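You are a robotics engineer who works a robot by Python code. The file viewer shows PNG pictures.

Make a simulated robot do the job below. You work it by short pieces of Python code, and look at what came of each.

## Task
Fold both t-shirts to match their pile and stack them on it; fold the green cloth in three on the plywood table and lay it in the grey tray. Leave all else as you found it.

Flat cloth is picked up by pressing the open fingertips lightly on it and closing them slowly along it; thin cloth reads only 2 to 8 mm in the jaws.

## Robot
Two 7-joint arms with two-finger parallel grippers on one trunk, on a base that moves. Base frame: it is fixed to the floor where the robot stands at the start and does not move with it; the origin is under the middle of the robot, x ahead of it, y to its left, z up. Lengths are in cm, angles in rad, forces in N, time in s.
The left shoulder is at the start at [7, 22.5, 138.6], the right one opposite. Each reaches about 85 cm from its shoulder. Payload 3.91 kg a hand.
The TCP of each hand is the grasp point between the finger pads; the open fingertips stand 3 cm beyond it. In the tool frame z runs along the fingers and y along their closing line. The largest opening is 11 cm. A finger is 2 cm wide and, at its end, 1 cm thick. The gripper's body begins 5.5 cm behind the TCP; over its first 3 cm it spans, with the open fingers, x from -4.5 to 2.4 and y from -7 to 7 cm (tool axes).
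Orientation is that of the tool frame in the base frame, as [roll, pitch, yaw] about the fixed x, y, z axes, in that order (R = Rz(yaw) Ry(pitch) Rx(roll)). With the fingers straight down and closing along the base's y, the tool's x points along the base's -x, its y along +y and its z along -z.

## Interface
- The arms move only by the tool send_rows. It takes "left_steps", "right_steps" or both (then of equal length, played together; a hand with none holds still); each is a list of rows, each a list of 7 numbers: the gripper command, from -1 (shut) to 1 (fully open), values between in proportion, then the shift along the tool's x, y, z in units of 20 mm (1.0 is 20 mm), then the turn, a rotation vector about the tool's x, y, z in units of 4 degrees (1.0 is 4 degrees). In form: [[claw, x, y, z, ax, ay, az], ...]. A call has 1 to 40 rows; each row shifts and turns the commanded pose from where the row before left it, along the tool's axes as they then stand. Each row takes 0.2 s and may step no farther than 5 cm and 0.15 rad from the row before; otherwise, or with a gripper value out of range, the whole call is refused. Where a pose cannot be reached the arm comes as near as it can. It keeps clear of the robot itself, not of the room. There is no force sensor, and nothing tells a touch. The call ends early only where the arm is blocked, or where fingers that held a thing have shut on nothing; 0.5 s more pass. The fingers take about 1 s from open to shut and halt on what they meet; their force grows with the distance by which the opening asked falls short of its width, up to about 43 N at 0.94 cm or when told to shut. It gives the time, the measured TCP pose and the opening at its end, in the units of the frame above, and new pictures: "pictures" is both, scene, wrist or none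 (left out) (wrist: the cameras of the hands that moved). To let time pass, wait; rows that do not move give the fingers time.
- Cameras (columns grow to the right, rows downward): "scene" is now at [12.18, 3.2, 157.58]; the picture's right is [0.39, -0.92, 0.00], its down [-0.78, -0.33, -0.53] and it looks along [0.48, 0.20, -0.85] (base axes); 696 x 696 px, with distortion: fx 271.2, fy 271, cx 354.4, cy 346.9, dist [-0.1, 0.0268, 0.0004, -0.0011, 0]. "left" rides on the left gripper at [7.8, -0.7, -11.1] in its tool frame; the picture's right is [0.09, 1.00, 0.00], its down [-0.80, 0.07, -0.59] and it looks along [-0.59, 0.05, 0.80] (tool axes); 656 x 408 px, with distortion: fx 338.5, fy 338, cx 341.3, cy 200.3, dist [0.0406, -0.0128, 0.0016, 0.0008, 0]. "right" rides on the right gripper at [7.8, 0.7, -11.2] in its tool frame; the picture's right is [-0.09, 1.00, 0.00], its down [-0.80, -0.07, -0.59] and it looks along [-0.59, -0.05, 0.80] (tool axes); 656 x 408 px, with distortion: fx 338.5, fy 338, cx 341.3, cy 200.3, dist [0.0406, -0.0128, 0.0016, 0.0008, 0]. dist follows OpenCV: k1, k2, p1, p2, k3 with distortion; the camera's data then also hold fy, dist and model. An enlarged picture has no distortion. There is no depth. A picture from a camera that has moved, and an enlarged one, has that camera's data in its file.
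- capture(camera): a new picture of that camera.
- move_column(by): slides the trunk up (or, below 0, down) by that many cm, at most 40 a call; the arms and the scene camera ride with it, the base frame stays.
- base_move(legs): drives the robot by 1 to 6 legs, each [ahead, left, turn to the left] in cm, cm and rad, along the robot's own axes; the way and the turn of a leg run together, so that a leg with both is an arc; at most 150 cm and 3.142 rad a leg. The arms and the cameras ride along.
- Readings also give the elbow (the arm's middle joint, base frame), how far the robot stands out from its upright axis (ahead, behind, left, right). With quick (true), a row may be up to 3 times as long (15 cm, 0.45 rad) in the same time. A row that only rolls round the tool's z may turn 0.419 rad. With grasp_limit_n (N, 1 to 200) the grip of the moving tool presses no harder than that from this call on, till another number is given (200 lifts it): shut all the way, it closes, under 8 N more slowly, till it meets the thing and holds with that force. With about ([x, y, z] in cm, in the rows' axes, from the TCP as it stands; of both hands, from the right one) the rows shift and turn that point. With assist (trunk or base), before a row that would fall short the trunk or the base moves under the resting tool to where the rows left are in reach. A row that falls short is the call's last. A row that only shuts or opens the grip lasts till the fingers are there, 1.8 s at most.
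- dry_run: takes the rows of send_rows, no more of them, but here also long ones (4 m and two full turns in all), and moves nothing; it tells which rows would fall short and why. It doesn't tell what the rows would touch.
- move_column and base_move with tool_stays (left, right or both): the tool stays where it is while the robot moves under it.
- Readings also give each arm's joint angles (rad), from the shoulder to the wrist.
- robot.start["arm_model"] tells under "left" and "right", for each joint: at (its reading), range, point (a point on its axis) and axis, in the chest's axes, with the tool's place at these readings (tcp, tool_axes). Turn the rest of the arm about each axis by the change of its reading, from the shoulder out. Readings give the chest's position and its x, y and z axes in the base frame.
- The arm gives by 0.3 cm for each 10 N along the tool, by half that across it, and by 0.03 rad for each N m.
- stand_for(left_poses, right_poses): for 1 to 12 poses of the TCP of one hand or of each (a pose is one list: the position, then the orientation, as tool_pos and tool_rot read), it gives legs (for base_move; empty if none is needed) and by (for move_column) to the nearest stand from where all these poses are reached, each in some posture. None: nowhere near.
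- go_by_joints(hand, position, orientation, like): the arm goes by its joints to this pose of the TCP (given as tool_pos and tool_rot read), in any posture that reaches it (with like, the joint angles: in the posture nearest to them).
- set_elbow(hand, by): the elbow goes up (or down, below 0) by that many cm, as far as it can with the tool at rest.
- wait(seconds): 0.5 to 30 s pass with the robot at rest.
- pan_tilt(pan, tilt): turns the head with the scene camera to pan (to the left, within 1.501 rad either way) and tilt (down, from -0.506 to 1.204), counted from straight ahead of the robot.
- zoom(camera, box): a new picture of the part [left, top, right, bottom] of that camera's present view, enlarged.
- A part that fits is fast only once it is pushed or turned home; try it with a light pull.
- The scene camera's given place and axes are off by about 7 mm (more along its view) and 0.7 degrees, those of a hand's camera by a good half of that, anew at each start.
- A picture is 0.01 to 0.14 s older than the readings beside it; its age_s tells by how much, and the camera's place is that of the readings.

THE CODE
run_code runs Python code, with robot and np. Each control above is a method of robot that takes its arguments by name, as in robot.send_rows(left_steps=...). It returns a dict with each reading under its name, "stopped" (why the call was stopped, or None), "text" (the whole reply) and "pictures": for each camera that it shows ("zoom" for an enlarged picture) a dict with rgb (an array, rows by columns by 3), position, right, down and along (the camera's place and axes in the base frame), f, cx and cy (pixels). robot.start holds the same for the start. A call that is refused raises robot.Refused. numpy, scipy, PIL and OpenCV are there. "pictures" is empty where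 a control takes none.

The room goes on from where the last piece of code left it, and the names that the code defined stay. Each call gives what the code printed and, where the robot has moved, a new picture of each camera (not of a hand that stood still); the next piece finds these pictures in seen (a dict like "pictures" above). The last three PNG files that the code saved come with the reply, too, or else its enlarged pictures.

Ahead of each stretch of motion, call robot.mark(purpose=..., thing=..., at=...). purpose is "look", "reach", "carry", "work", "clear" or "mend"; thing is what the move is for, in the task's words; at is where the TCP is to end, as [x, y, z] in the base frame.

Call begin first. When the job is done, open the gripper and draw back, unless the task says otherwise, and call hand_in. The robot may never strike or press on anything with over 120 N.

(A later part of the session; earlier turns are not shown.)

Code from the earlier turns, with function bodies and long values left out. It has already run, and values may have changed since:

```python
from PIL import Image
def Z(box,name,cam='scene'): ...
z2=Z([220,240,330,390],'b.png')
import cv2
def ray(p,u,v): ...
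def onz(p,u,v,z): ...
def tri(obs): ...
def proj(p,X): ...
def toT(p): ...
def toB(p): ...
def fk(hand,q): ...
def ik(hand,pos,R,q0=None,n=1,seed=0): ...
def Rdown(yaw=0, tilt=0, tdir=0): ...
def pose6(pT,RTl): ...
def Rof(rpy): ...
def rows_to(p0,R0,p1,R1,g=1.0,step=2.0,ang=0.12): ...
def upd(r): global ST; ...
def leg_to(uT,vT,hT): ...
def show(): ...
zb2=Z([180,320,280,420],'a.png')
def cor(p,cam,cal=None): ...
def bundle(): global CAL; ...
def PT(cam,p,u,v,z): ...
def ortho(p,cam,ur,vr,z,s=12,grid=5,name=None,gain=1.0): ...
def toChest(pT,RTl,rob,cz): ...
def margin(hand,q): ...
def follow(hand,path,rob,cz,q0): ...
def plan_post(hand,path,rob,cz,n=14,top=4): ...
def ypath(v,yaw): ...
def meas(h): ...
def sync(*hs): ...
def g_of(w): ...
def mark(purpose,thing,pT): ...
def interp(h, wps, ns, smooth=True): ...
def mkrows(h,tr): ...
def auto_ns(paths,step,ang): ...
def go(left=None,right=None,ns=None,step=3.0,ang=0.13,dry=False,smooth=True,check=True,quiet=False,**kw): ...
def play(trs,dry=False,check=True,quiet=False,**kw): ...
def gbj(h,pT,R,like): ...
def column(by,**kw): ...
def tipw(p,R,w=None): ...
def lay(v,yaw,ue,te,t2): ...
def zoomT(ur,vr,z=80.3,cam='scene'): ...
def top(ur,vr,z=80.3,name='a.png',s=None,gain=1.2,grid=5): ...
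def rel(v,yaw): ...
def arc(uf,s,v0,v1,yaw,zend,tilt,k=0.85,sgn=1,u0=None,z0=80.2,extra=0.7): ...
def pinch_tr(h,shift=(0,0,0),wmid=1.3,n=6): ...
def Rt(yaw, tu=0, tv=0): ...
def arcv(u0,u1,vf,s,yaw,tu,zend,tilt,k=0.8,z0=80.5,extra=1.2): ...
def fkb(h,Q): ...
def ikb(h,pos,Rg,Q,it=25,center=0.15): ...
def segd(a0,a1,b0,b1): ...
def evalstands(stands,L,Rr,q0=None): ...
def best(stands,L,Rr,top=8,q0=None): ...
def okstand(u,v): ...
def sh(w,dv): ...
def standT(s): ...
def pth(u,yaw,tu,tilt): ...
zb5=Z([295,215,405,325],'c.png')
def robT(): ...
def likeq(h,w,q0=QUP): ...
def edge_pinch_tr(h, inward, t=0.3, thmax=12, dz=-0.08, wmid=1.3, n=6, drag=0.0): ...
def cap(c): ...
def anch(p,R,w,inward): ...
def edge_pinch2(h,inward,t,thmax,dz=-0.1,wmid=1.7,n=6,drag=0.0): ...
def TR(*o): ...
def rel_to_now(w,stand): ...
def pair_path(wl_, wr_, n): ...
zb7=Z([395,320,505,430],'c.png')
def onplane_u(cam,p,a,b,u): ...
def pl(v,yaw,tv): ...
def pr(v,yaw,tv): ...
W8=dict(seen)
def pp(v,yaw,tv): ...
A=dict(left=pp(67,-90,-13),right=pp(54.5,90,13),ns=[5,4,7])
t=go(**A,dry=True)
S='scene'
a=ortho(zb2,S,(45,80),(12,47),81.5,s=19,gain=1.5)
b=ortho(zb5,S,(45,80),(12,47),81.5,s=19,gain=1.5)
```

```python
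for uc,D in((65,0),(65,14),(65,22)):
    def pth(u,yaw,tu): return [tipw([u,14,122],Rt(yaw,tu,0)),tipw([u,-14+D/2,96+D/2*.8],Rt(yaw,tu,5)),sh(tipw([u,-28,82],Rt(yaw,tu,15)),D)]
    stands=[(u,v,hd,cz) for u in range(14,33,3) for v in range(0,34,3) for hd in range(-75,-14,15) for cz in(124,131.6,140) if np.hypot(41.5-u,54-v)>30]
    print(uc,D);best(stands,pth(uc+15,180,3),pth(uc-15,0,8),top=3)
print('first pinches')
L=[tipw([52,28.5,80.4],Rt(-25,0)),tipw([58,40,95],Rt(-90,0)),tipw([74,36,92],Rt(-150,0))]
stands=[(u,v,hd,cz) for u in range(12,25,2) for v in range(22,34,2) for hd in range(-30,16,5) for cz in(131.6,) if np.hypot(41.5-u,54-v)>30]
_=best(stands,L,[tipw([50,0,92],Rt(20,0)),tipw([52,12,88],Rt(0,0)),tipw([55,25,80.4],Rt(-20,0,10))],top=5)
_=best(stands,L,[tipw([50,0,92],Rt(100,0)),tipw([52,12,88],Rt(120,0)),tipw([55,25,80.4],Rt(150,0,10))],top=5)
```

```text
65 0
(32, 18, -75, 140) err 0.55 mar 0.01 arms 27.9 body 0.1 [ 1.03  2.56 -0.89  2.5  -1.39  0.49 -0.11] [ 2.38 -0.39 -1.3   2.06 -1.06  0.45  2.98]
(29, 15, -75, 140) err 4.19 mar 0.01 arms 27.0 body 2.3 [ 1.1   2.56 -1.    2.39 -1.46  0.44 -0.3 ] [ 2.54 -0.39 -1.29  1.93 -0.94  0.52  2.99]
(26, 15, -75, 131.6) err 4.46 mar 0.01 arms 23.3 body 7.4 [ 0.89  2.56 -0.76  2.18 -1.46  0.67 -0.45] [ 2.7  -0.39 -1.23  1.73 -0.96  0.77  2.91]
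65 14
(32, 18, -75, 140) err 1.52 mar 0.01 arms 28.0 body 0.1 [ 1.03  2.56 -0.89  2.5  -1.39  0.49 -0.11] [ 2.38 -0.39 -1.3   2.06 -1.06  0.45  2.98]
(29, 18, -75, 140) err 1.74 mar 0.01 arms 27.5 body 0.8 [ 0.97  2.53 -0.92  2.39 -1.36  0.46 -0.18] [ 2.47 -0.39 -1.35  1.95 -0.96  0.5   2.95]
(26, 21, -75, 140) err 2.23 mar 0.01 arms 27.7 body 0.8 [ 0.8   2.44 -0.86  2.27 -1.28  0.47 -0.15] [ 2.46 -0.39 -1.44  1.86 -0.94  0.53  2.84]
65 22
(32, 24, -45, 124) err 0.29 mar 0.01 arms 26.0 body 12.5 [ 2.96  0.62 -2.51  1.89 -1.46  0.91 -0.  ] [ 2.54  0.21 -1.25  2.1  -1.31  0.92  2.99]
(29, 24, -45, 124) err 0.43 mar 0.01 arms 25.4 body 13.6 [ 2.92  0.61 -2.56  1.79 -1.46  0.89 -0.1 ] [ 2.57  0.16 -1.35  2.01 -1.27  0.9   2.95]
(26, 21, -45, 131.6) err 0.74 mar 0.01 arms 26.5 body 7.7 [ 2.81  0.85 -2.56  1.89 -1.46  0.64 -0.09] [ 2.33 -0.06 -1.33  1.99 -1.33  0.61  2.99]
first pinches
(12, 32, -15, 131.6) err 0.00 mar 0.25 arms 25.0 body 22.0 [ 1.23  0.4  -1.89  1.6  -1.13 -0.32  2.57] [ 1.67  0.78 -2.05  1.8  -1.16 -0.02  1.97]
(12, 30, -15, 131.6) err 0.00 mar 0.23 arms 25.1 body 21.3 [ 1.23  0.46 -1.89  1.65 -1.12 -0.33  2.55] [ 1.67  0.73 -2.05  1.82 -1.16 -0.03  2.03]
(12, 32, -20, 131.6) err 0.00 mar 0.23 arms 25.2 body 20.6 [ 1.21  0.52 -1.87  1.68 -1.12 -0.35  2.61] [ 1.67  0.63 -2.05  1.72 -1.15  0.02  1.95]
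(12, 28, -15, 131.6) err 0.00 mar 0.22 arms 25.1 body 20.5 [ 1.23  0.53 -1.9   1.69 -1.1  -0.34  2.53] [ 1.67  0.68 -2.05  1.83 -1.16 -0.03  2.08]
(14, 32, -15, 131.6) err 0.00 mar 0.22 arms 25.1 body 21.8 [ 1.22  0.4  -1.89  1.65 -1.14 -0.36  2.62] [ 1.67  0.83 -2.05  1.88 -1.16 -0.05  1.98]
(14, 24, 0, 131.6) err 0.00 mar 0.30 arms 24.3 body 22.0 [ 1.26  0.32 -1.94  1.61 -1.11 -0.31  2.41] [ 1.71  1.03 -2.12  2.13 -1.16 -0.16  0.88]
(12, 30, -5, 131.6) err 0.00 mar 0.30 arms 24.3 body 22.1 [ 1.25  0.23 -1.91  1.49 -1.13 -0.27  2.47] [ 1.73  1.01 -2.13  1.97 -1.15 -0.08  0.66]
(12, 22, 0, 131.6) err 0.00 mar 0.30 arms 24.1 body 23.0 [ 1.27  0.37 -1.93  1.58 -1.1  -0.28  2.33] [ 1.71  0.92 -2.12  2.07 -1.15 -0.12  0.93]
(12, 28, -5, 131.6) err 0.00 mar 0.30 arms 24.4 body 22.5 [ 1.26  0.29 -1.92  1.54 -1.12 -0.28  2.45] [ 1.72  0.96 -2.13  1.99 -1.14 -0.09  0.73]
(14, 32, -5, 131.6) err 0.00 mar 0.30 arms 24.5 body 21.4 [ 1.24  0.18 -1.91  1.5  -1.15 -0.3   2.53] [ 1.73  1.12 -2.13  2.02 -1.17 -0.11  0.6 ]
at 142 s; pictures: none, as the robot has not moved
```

```python
def okst(u,v): return u<=31 and np.hypot(max(50-u,0),max(v+35,-41-v,0))>29 and v<=33 and np.hypot(41.5-u,54-v)>30
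vl=8
L=[tipw([48.5,vl,80.2],Rt(0,0)),tipw([49,vl+4,97],Rt(-10,0)),tipw([50,vl+12,114],Rt(-30,5,5))]
R_=[tipw([87,vl,80.2],Rt(180,0)),tipw([87,vl-3,97],Rt(170,3)),tipw([83.5,vl-7.5,114],Rt(150,8,5))]
stands=[(u,v,hd,cz) for u in range(14,32,2) for v in range(-45,10,3) for hd in range(20,91,10) for cz in(122,131.6) if okst(u,v)]
_=best(stands,L,R_,top=6)
print('drag')
def dp(v,yaw): return [tipw([42,v,122],Rt(yaw,0)),tipw([42,v,100],Rt(yaw,0)),tipw([60,v,92],Rt(yaw,0))]
_=best([(u,0,0,cz) for u in(-4,0,4,8) for cz in(122,131.6,140)],dp(16,-90),dp(-16,90),top=4)
def dp(v,yaw): return [tipw([72,v,90],Rt(yaw,0)),tipw([88,v,81.5],Rt(yaw,-10))]
_=best([(u,0,0,cz) for u in(24,27,30) for cz in(122,126,131.6)],dp(16,-90),dp(-16,90),top=9)
```

```text
(24, -12, 30, 122) err 0.00 mar 0.18 arms 26.0 body 15.8 [ 1.55  0.35 -2.02  2.06 -1.17 -0.22  2.72] [ 1.49 -0.02 -2.29  0.49 -1.1   0.57 -0.36]
(24, -9, 30, 122) err 0.00 mar 0.17 arms 28.2 body 14.6 [ 1.53  0.25 -1.99  2.04 -1.19 -0.22  2.8 ] [ 1.54  0.14 -2.2   0.73 -1.1   0.44 -0.34]
(26, -9, 30, 122) err 0.00 mar 0.16 arms 30.1 body 12.9 [ 1.52  0.27 -2.    2.1  -1.2  -0.26  2.84] [ 1.57  0.2  -2.18  0.88 -1.08  0.37 -0.27]
(24, -6, 30, 131.6) err 0.00 mar 0.16 arms 26.5 body 13.0 [ 1.19  0.18 -1.98  1.76 -1.16 -0.45  2.61] [ 1.31  0.1  -2.22  0.51 -0.98  0.41 -0.43]
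(28, -15, 40, 131.6) err 0.00 mar 0.16 arms 31.8 body 16.0 [ 1.23  0.33 -2.01  1.82 -1.11 -0.43  2.33] [ 1.35  0.22 -2.16  0.71 -0.97  0.31 -0.22]
(22, -9, 30, 122) err 0.00 mar 0.16 arms 25.1 body 15.9 [ 1.54  0.22 -1.99  1.97 -1.18 -0.19  2.76] [ 1.49  0.06 -2.27  0.52 -1.1   0.55 -0.42]
drag
(0, 0, 0, 140) err 0.00 mar 0.28 arms 28.4 body 20.2 [ 2.42  0.63 -2.21  2.06 -1.19  0.55  1.32] [ 2.43  0.62 -2.21  2.06 -1.19  0.55  1.32]
(4, 0, 0, 140) err 0.00 mar 0.27 arms 29.9 body 17.3 [ 2.47  0.7  -2.17  2.21 -1.2   0.54  1.41] [ 2.47  0.69 -2.18  2.21 -1.2   0.55  1.41]
(-4, 0, 0, 131.6) err 0.00 mar 0.24 arms 26.3 body 21.2 [ 2.59  0.48 -2.29  1.82 -1.23  0.81  1.15] [ 2.59  0.47 -2.29  1.81 -1.23  0.81  1.15]
(0, 0, 0, 131.6) err 0.00 mar 0.23 arms 28.3 body 19.6 [ 2.65  0.56 -2.25  1.98 -1.23  0.8   1.24] [ 2.66  0.55 -2.25  1.97 -1.23  0.8   1.24]
(30, 0, 0, 126) err 0.00 mar 0.28 arms 25.5 body 22.9 [ 1.82  0.67 -2.11  1.96 -1.15  0.04  1.25] [ 1.82  0.67 -2.11  1.96 -1.15  0.04  1.25]
(30, 0, 0, 122) err 0.00 mar 0.27 arms 25.6 body 23.6 [ 1.95  0.67 -2.13  2.01 -1.16  0.14  1.29] [ 1.96  0.67 -2.14  2.01 -1.16  0.14  1.29]
(30, 0, 0, 131.6) err 0.00 mar 0.14 arms 24.2 body 20.5 [ 1.63  0.66 -2.08  1.87 -1.11 -0.08  1.18] [ 1.64  0.66 -2.08  1.87 -1.11 -0.08  1.18]
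(27, 0, 0, 122) err 0.00 mar 0.07 arms 22.9 body 21.8 [ 1.94  0.63 -2.13  1.89 -1.16  0.18  1.22] [ 1.94  0.62 -2.14  1.89 -1.16  0.18  1.22]
(27, 0, 0, 126) err 2.33 mar 0.01 arms 22.1 body 21.0 [ 1.81  0.63 -2.1   1.85 -1.14  0.08  1.19] [ 1.81  0.62 -2.11  1.85 -1.14  0.09  1.19]
(27, 0, 0, 131.6) err 9.53 mar 0.01 arms 21.5 body 19.9 [ 1.63  0.61 -2.07  1.75 -1.1  -0.03  1.12] [ 1.64  0.61 -2.08  1.75 -1.11 -0.03  1.12]
(24, 0, 0, 122) err 10.85 mar 0.01 arms 19.0 body 21.3 [ 1.92  0.58 -2.13  1.77 -1.16  0.22  1.16] [ 1.93  0.57 -2.14  1.77 -1.16  0.22  1.16]
(24, 0, 0, 126) err 13.49 mar 0.01 arms 20.6 body 20.8 [ 1.8   0.58 -2.1   1.72 -1.14  0.13  1.12] [ 1.8   0.57 -2.11  1.72 -1.14  0.13  1.12]
(24, 0, 0, 131.6) err 17.07 mar 0.01 arms 28.5 body 19.7 [ 1.63  0.56 -2.07  1.63 -1.1   0.03  1.06] [ 1.63  0.56 -2.07  1.63 -1.1   0.03  1.06]
at 142 s; pictures: none, as the robot has not moved
```

```python
SB=(14,25,-5)
mark('reach','blue t-shirt',[52,28,94])
wl_=rel_to_now(tipw([52,28,92],Rt(-25,0)),SB);wr_=rel_to_now(tipw([51,2,93],Rt(40,0)),SB)
A=dict(left=[tipw([47,67,83],Rt(-90,30,-13),0),tipw([46.5,64,91],Rt(-70,20,-10),2),(wl_[0],wl_[1],5)],right=[tipw([47,54.3,83],Rt(90,30,13),0),tipw([47,48,92],Rt(85,20,8),2),(wr_[0],wr_[1],5)],ns=[2,5,12])
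t=go(**A,dry=True)
if 'fall short' not in t:
    go(**A,quiet=True)
    r=upd(robot.base_move(legs=[leg_to(SB[0],SB[1],np.radians(SB[2]))]));sync();show()
    zp9=top((45,80),(45,75),85.5,gain=1.4)
    zL=Z([200,0,560,230],'b.png','left')
```

```text
19 rows: every row is in reach
t 149.0 robotT [13.55 25.  ] hd -0.09 chest z 131.43 out [45.0, 26.0, 40.0, 51.0] stopped None
  left tcp [52.08 27.97 94.92] tip [52.09 27.97 91.92] z [ 0.  0. -1.] y [0.42 0.91 0.  ] w 5.07 q [ 1.51  0.45 -1.85  1.93 -1.3  -0.16  2.69] elb [ 51.64  55.58 129.3 ]
  right tcp [51.17  1.94 95.86] tip [51.17  1.95 92.86] z [ 0.  0. -1.] y [-0.64  0.77  0.  ] w 5.07 q [ 1.74  0.84 -2.11  2.06 -1.15 -0.09  1.96] elb [ 38.31 -20.89 134.1 ]
at 149 s; pictures: scene, right, left, a.png, b.png
```

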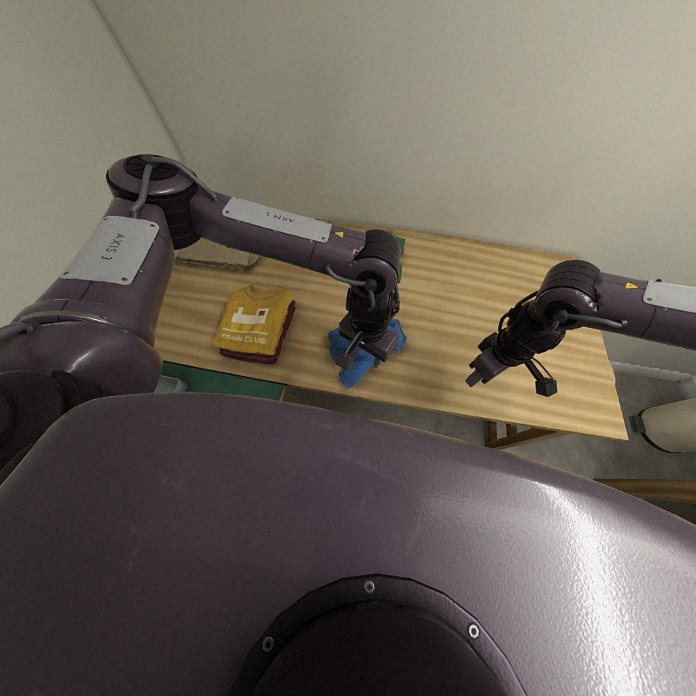

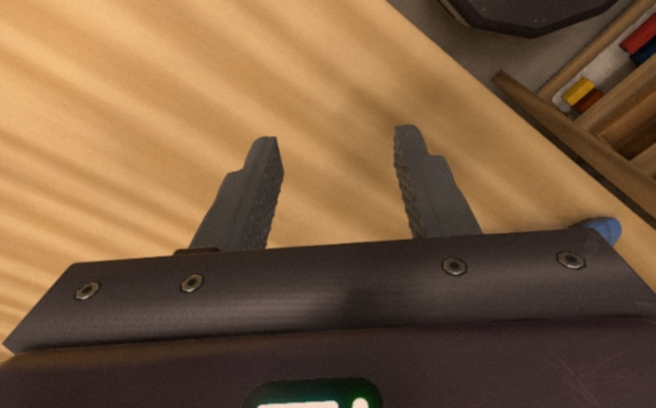

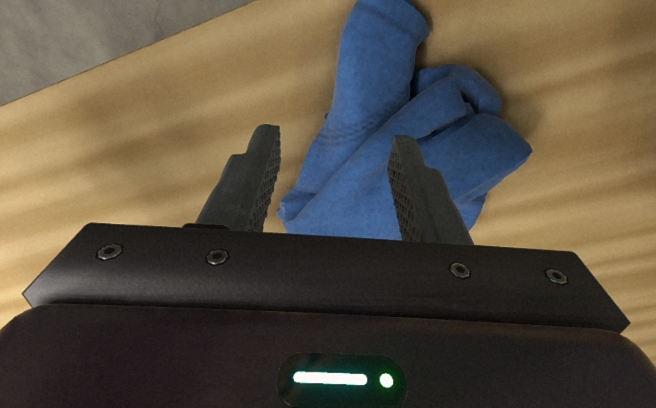

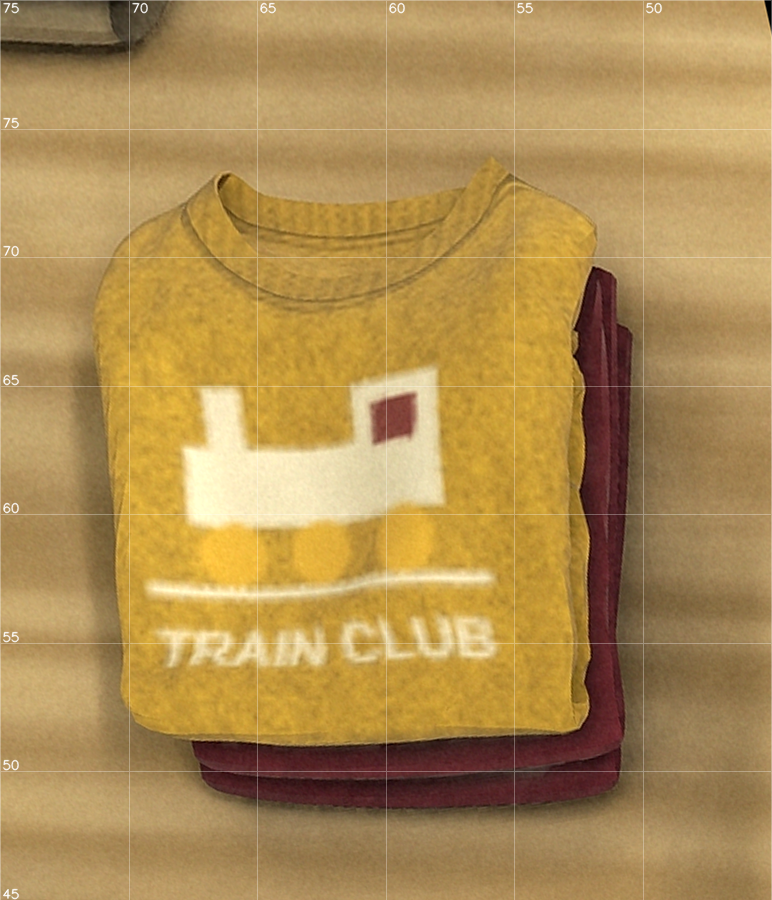

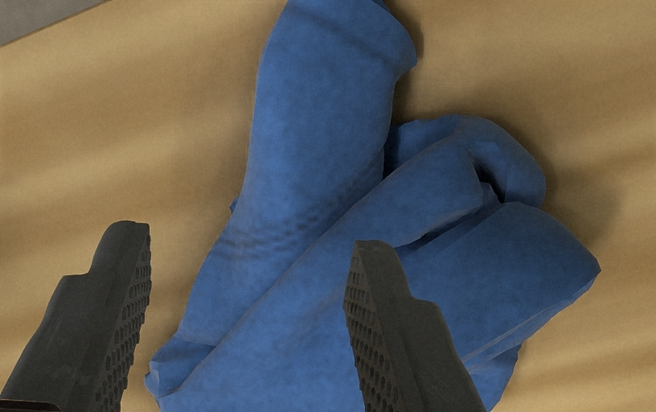

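```python
ortho(cap('left'),'left',(44,66),(18,42),81.3,s=25,name='b.png',gain=1.3)
INb=np.array([np.sin(np.radians(22)),np.cos(np.radians(22)),0])
go(left=[tipw([50.6,28.6,84],Rt(-22,0),5),tipw([50.6,28.6,80.1],Rt(-22,0),5)],ns=[4,4])
zL=Z([220,30,480,230],'a.png','left')
```

```text
t 150.8 robotT [13.55 25.01] hd -0.09 chest z 131.39 out [45.0, 26.0, 39.0, 51.0] stopped None
  left tcp [50.55 28.63 83.58] tip [50.56 28.65 80.58] z [ 0.    0.01 -1.  ] y [0.37 0.93 0.01] w 5.08 q [ 1.3   0.39 -2.    1.74 -1.09 -0.33  2.59] elb [ 50.83  54.18 123.1 ]
  right tcp [51.09  2.   95.9 ] tip [51.1  2.  92.9] z [ 0.  0. -1.] y [-0.64  0.77 -0.  ] w 5.07 q [ 1.74  0.83 -2.11  2.06 -1.16 -0.09  1.96] elb [ 38.31 -20.89 134.1 ]
  err left [-0.05  0.03  0.48] [ 0.01 -0.    0.  ]
at 151 s; pictures: scene, left, b.png, a.png
```

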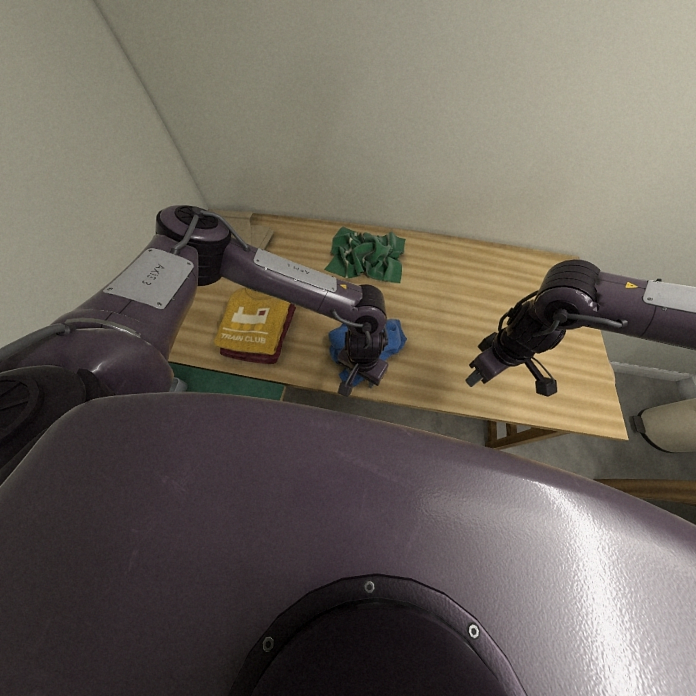

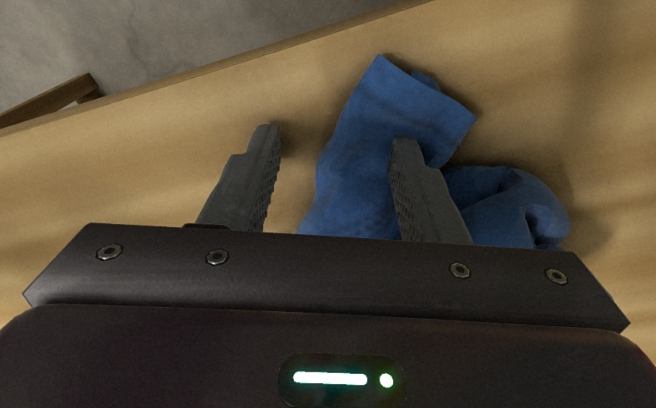

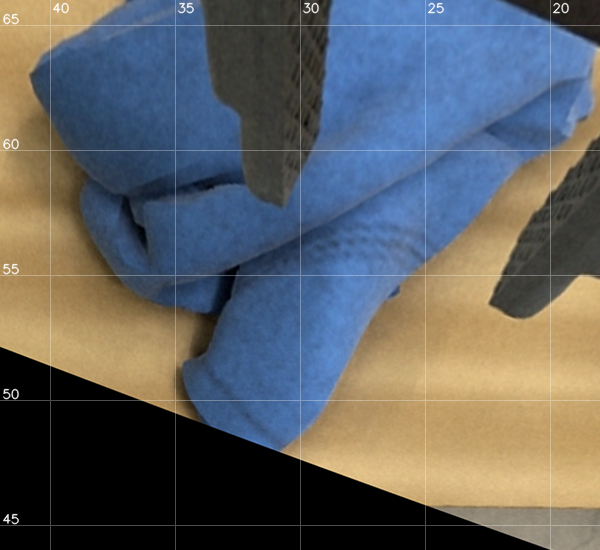

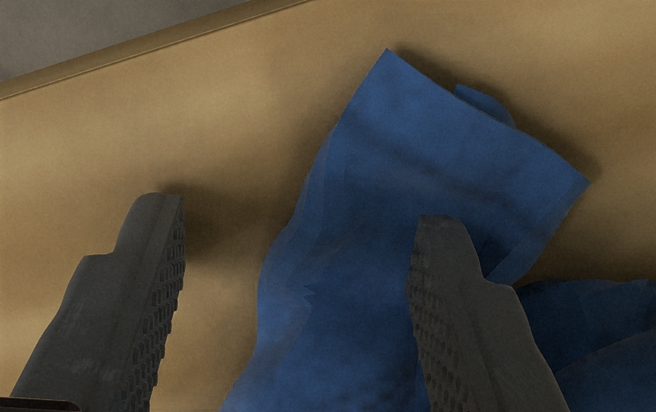

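```python
mark('work','blue t-shirt',[60,38,101])
play({'left':edge_pinch2('left',INb,.5,15,dz=0.3,wmid=1.4,drag=.3)})
go(left=[tipw([52,29,88],Rt(-25,2,5)),tipw([62,33,99],Rt(-70,5,0))],ns=[4,8])
zz=top((44,80),(10,46),81.5,gain=1.5)
```

```text
t 152.9 robotT [13.55 25.  ] hd -0.09 chest z 131.35 out [45.0, 26.0, 33.0, 51.0] stopped None
  left tcp [50.94 29.42 83.36] tip [51.23 30.13 80.46] z [ 0.1   0.24 -0.97] y [0.37 0.9  0.26] w 0.51 q [ 1.3   0.2  -2.03  1.63 -1.32 -0.4   2.78] elb [ 51.58  48.45 122.5 ]
  right tcp [51.17  1.94 95.85] tip [51.17  1.95 92.85] z [ 0.  0. -1.] y [-0.64  0.77  0.  ] w 5.07 q [ 1.75  0.83 -2.1   2.06 -1.16 -0.09  1.96] elb [ 38.31 -20.89 134.1 ]
  err left [-0.03 -0.1   0.18] [-0.  0. -0.]
t 155.9 robotT [13.55 25.  ] hd -0.09 chest z 131.43 out [53.0, 26.0, 44.0, 51.0] stopped None
  left tcp [ 61.8   33.13 102.01] tip [62.07 33.13 99.02] z [ 0.09  0.   -1.  ] y [0.94 0.34 0.08] w 0.33 q [ 1.85  0.55 -2.02  1.85 -1.2   0.06  1.72] elb [ 49.77  58.64 138.  ]
  right tcp [51.18  2.02 95.86] tip [51.18  2.01 92.86] z [ 0. -0. -1.] y [-0.64  0.77 -0.  ] w 5.07 q [ 1.74  0.83 -2.11  2.06 -1.15 -0.09  1.96] elb [ 38.31 -20.89 134.1 ]
  err left [0.06 0.13 0.02] [ 0. -0. -0.]
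at 156 s; pictures: scene, left, a.png
```

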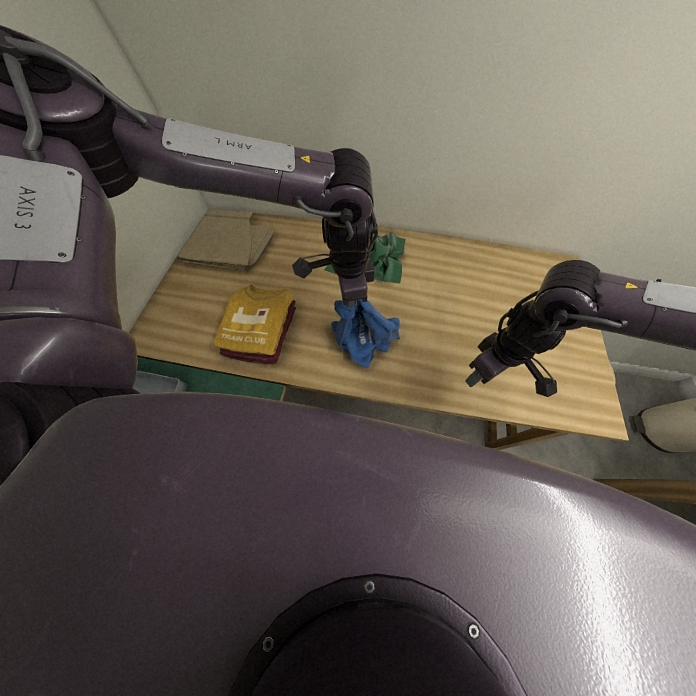

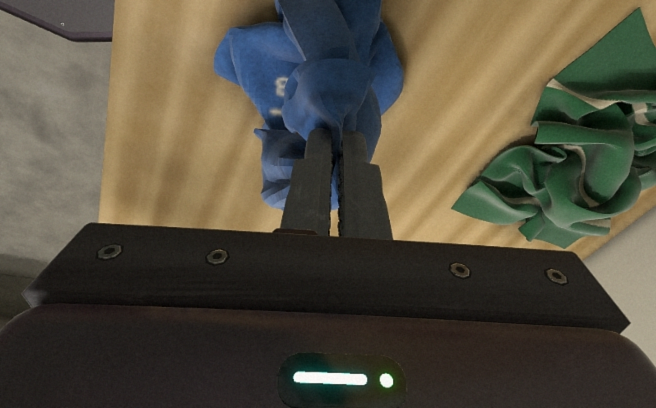

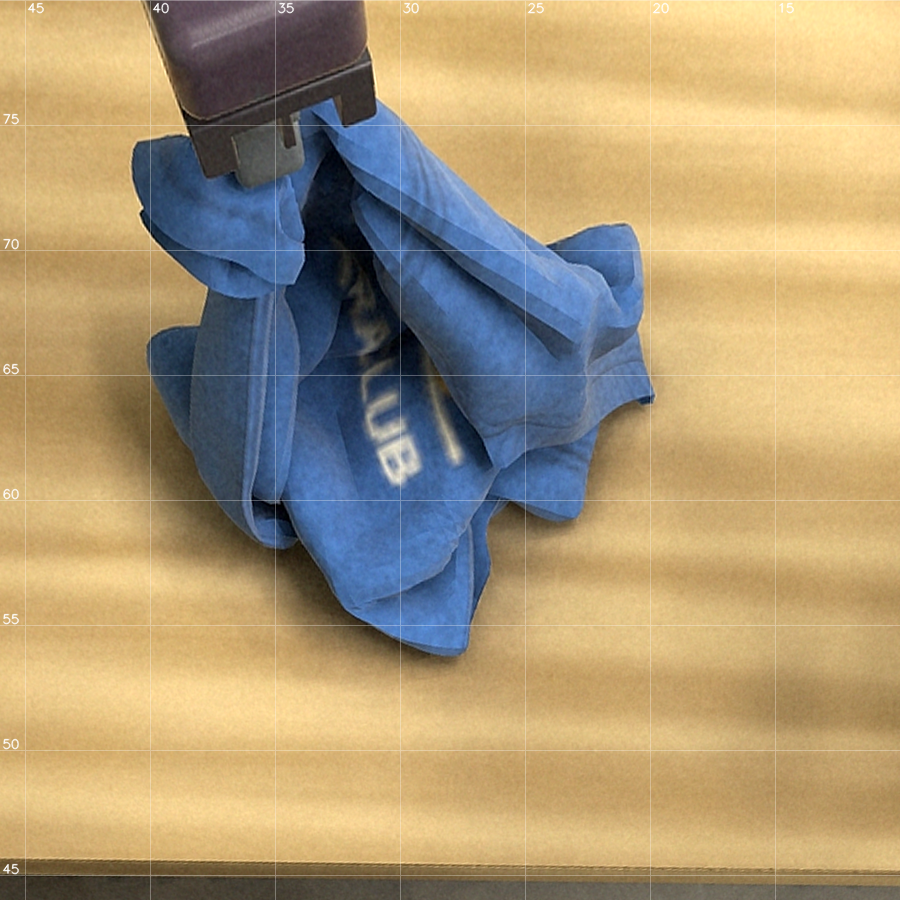

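```python
def ZB(box,name,cam='scene',gain=1.5,sc=1.0):
    z=robot.zoom(camera=cam,box=box)['pictures']['zoom'];im=np.clip(z['rgb']*gain,0,255).astype(np.uint8)
    if sc!=1: im=cv2.resize(im,None,fx=sc,fy=sc,interpolation=cv2.INTER_CUBIC)
    Image.fromarray(im).save(name);return z
zb10=ZB([322,285,412,375],'a.png',gain=1.7);zl10=ZB([200,0,420,220],'b.png','left',gain=1.6);zr10=ZB([400,100,656,280],'c.png','right')
```

```text
at 158 s; pictures: a.png, b.png, c.png
```

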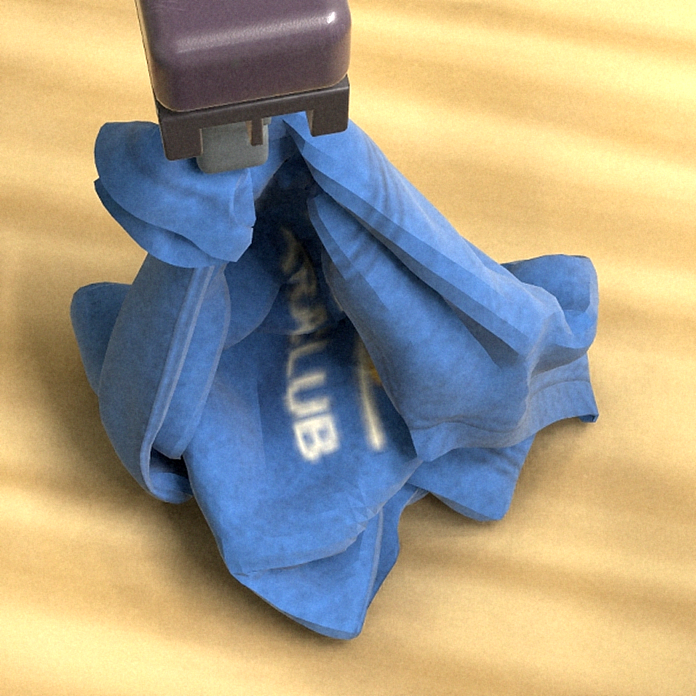

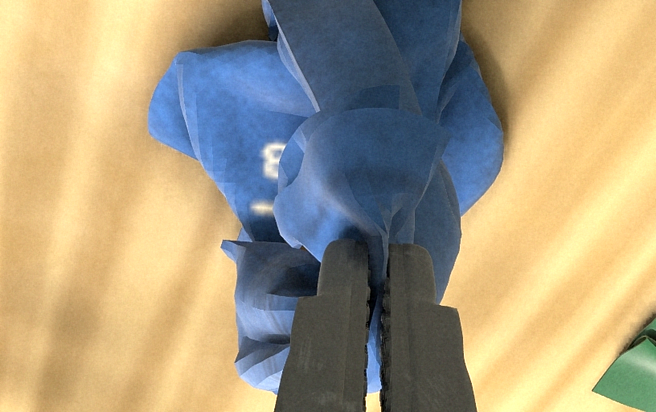

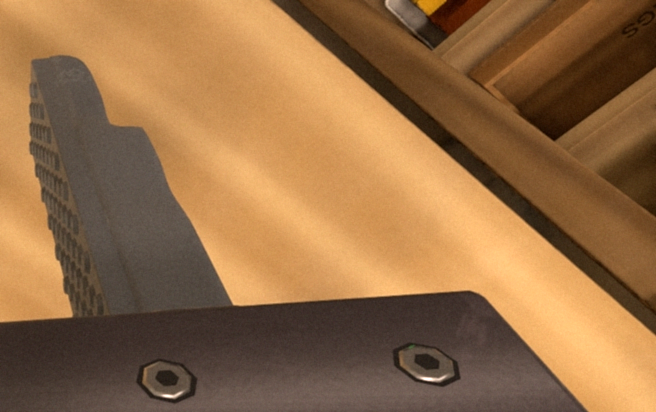

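```python
mark('reach','blue t-shirt',[59,22,83.3])
A=dict(right=[tipw([57,14,88],Rt(80,0,12),5)])
t=go(**A,dry=True)
if 'fall short' not in t:
    go(**A);zr11=ZB([180,60,520,270],'a.png','right',gain=1.5,sc=1.5)
```

```text
6 rows: every row is in reach
t 160.0 robotT [13.55 25.  ] hd -0.09 chest z 131.47 out [52.0, 26.0, 44.0, 44.0] stopped None
  left tcp [ 61.74  33.15 101.95] tip [62.01 33.15 98.96] z [ 0.09  0.   -1.  ] y [0.94 0.34 0.08] w 0.33 q [ 1.85  0.55 -2.02  1.86 -1.2   0.05  1.72] elb [ 49.77  58.64 138.  ]
  right tcp [57.   13.38 90.85] tip [57.   14.   87.92] z [-0.    0.21 -0.98] y [-0.99  0.17  0.04] w 5.07 q [ 1.6   0.52 -2.1   1.75 -0.86  0.02  1.28] elb [ 44.51 -13.84 131.2 ]
  err right [ 0.    0.   -0.08] [-0. -0.  0.]
at 160 s; pictures: scene, right, a.png
```

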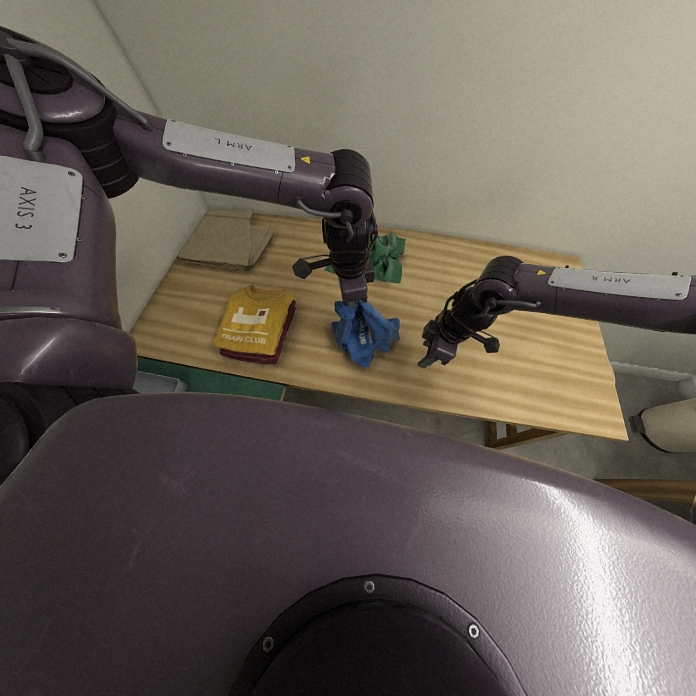

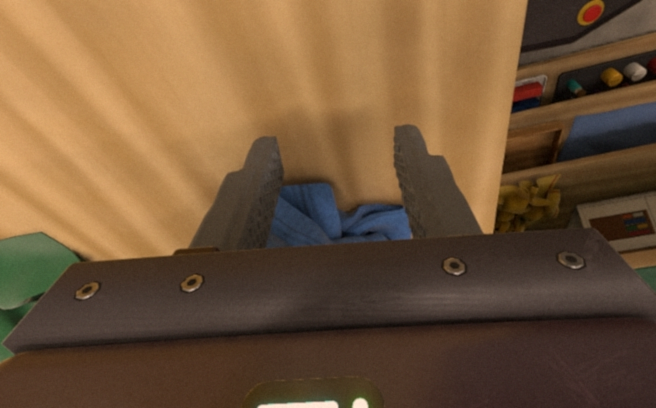

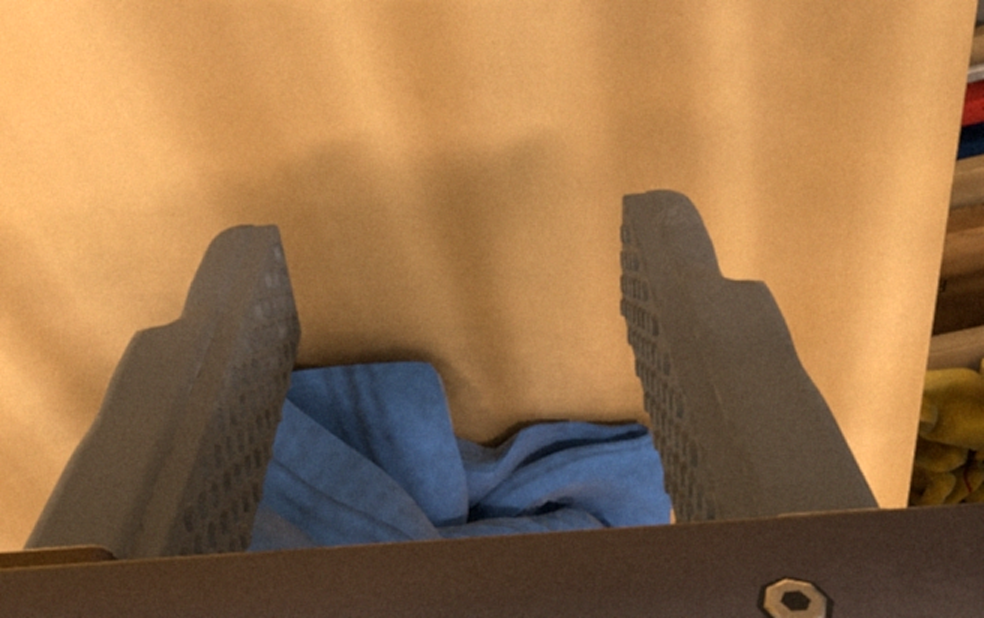

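```python
print('upper neck',TR((S,zb10,420,458),('left',zl10,222,241)))
print('corner',TR((S,zb10,503,519),('right',zr11,433/1.5,364/1.5)))
print('corner2',TR((S,zb10,352,637),('left',zl10,150,135)))
ortho(zr11,'right',(50,70),(16,36),80.8,s=35,name='a.png',gain=1.6)
```

```text
upper neck (array([58.69, 26.09, 86.56]), [0.02, 0.02])
corner (array([59.65, 22.8 , 80.91]), [0.03, 0.03])
corner2 (array([54.14, 27.42, 81.16]), [0.17, 0.17])
at 160 s; pictures: a.png
```

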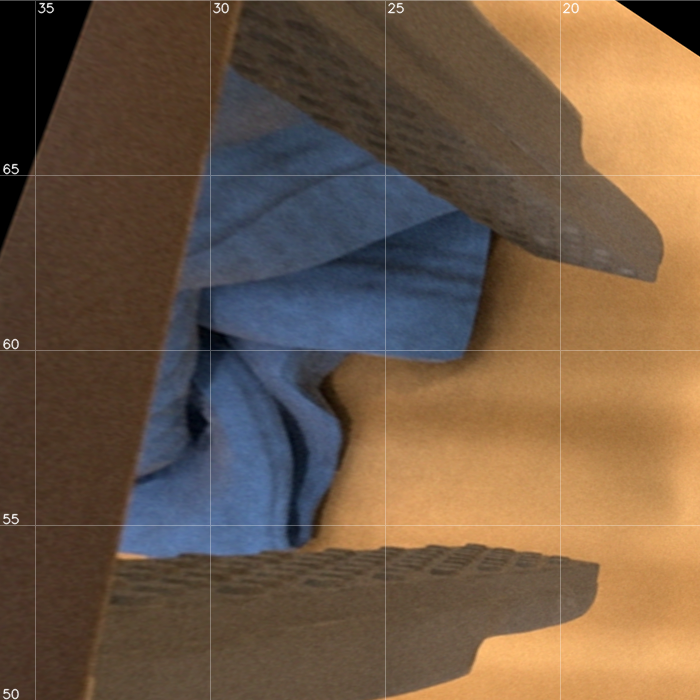

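```python
A=dict(left=[tipw([67,36,103],Rt(-85,5,0))],right=[tipw([58,18,88],Rt(10,3,8),5)],ns=[10])
t=go(**A,dry=True)
if 'fall short' not in t:
    go(**A);zb11=ZB([325,275,415,365],'a.png',gain=1.6);zr11=ZB([200,20,560,260],'b.png','right',gain=1.5,sc=1.5)
```

```text
10 rows: every row is in reach
t 163.3 robotT [13.55 25.  ] hd -0.09 chest z 131.4 out [57.0, 26.0, 45.0, 40.0] stopped None
  left tcp [ 66.74  36.04 105.91] tip [ 66.99  36.03 102.92] z [ 0.09 -0.   -1.  ] y [0.99 0.09 0.09] w 0.33 q [ 1.94  0.57 -2.04  1.72 -1.23  0.18  1.3 ] elb [ 48.78  59.38 140.1 ]
  right tcp [57.83 17.57 90.95] tip [57.98 17.99 87.98] z [ 0.05  0.14 -0.99] y [-0.18  0.97  0.13] w 5.07 q [ 1.44  0.42 -1.88  1.67 -1.07 -0.15  2.52] elb [ 45.74 -10.89 127.2 ]
  err left [-0.    0.04 -0.08] [-0.  0.  0.]
  err right [-0.01 -0.01 -0.02] [-0.    0.    0.01]
at 163 s; pictures: scene, right, left, a.png, b.png
```

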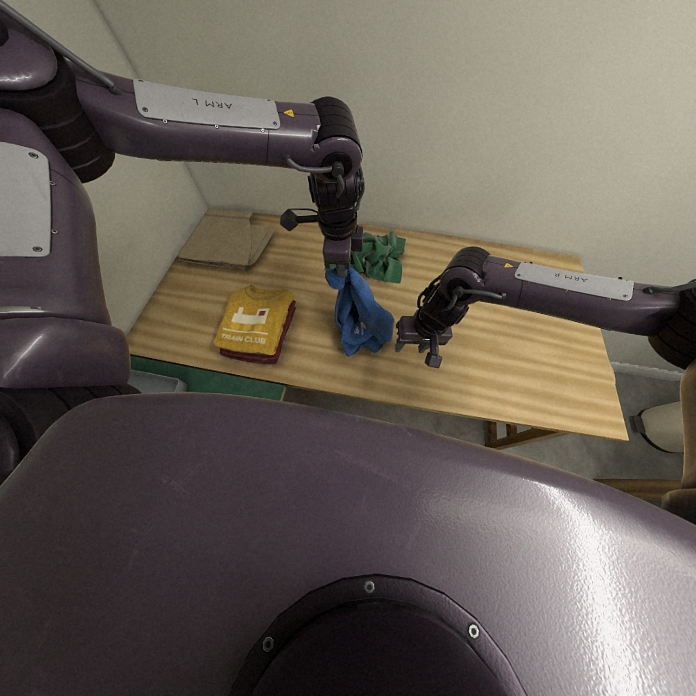

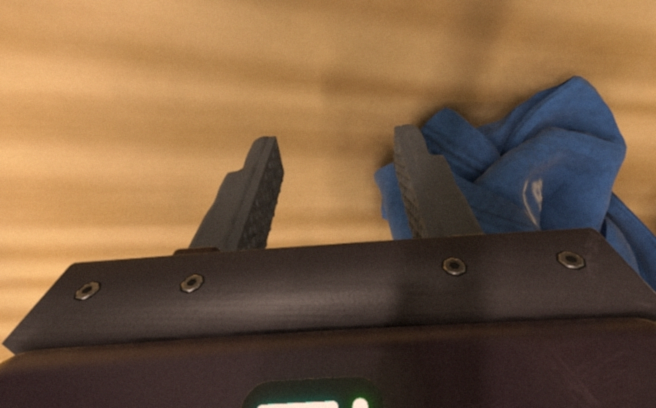

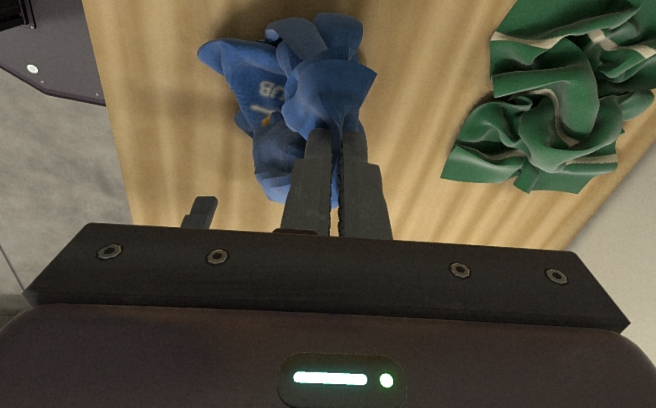

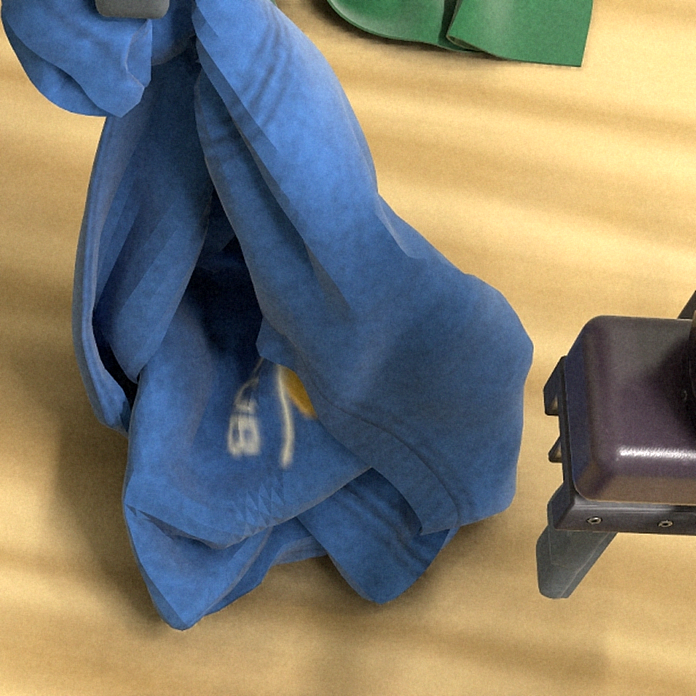

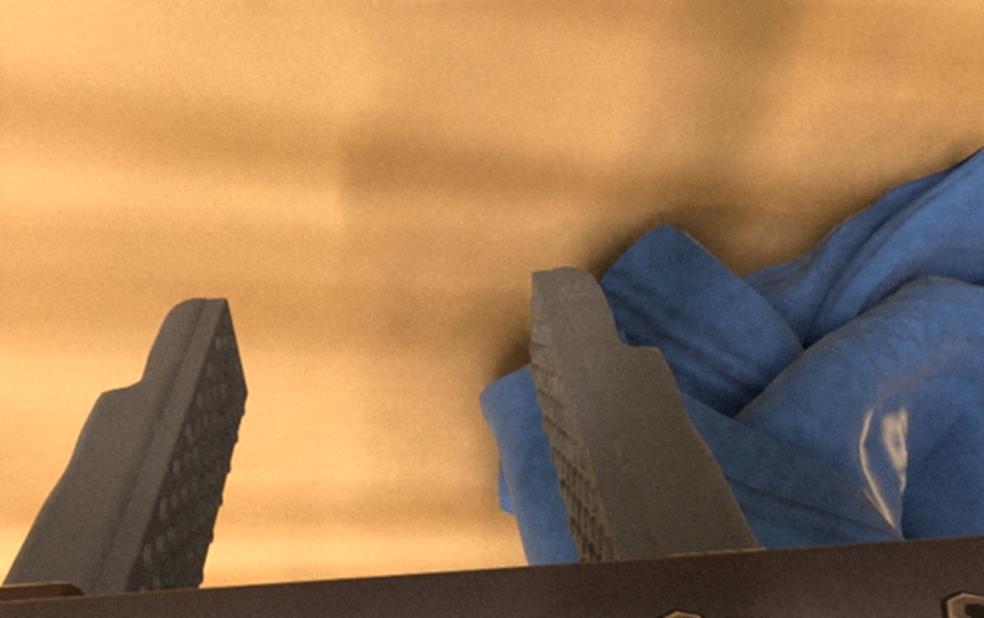

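```python
print('corner',TR((S,zb11,380,601),('right',zr11,665/1.5,225/1.5)))
print('cross',TR((S,zb11,372,470),('right',zr11,735/1.5,417/1.5)))
a=ortho(zr11,'right',(50,72),(16,38),80.9,s=30,gain=1.6);b=ortho(zb11,S,(50,72),(16,38),80.9,s=30,gain=1.6)
Image.fromarray(np.hstack([a,b])).save('a.png')
```

```text
corner (array([58.89, 26.4 , 80.8 ]), [0.02, 0.02])
cross (array([61.78, 27.35, 85.29]), [0.0, 0.0])
at 163 s; pictures: a.png
```

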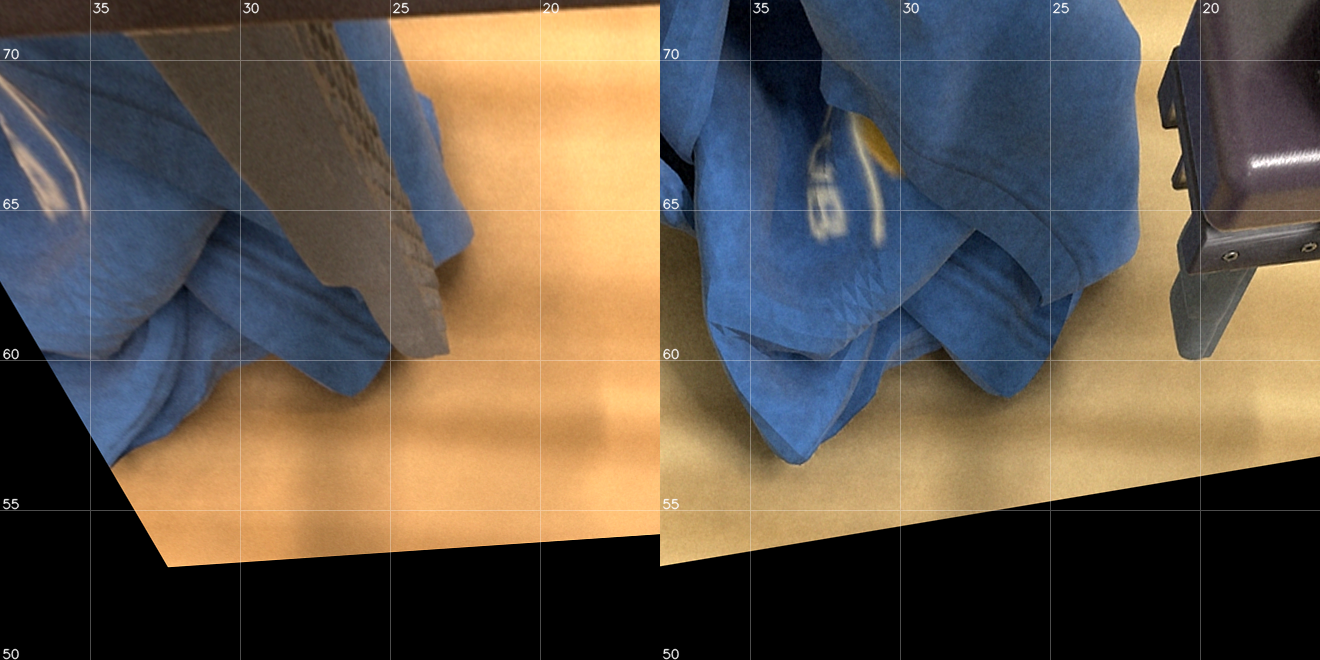

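```python
mark('work','blue t-shirt',[76,34,108])
A=dict(left=[tipw([78,34,105],Rt(-88,15,0))],ns=[8])
t=go(**A,dry=True)
if 'fall short' not in t:
    go(**A);zb12=ZB([325,255,425,355],'a.png',gain=1.5);zr12=ZB([300,20,656,260],'b.png','right',gain=1.5,sc=1.5)
    ortho(zb12,S,(54,84),(14,44),80.9,s=26,gain=1.5,name='c.png')
```

```text
8 rows: every row is in reach
t 165.5 robotT [13.55 25.  ] hd -0.09 chest z 131.51 out [66.0, 26.0, 41.0, 40.0] stopped None
  left tcp [ 77.18  34.02 107.81] tip [ 77.95  34.01 104.91] z [ 0.26 -0.   -0.97] y [0.97 0.04 0.26] w 0.33 q [ 1.92  0.4  -2.08  1.38 -1.13  0.15  1.11] elb [ 50.54  54.52 140.3 ]
  right tcp [57.83 17.56 90.95] tip [57.98 17.98 87.98] z [ 0.05  0.14 -0.99] y [-0.18  0.97  0.13] w 5.07 q [ 1.44  0.42 -1.88  1.67 -1.07 -0.15  2.52] elb [ 45.74 -10.89 127.2 ]
  err left [-0.05  0.02 -0.09] [-0.01 -0.    0.  ]
at 166 s; pictures: scene, left, a.png, b.png, c.png
```

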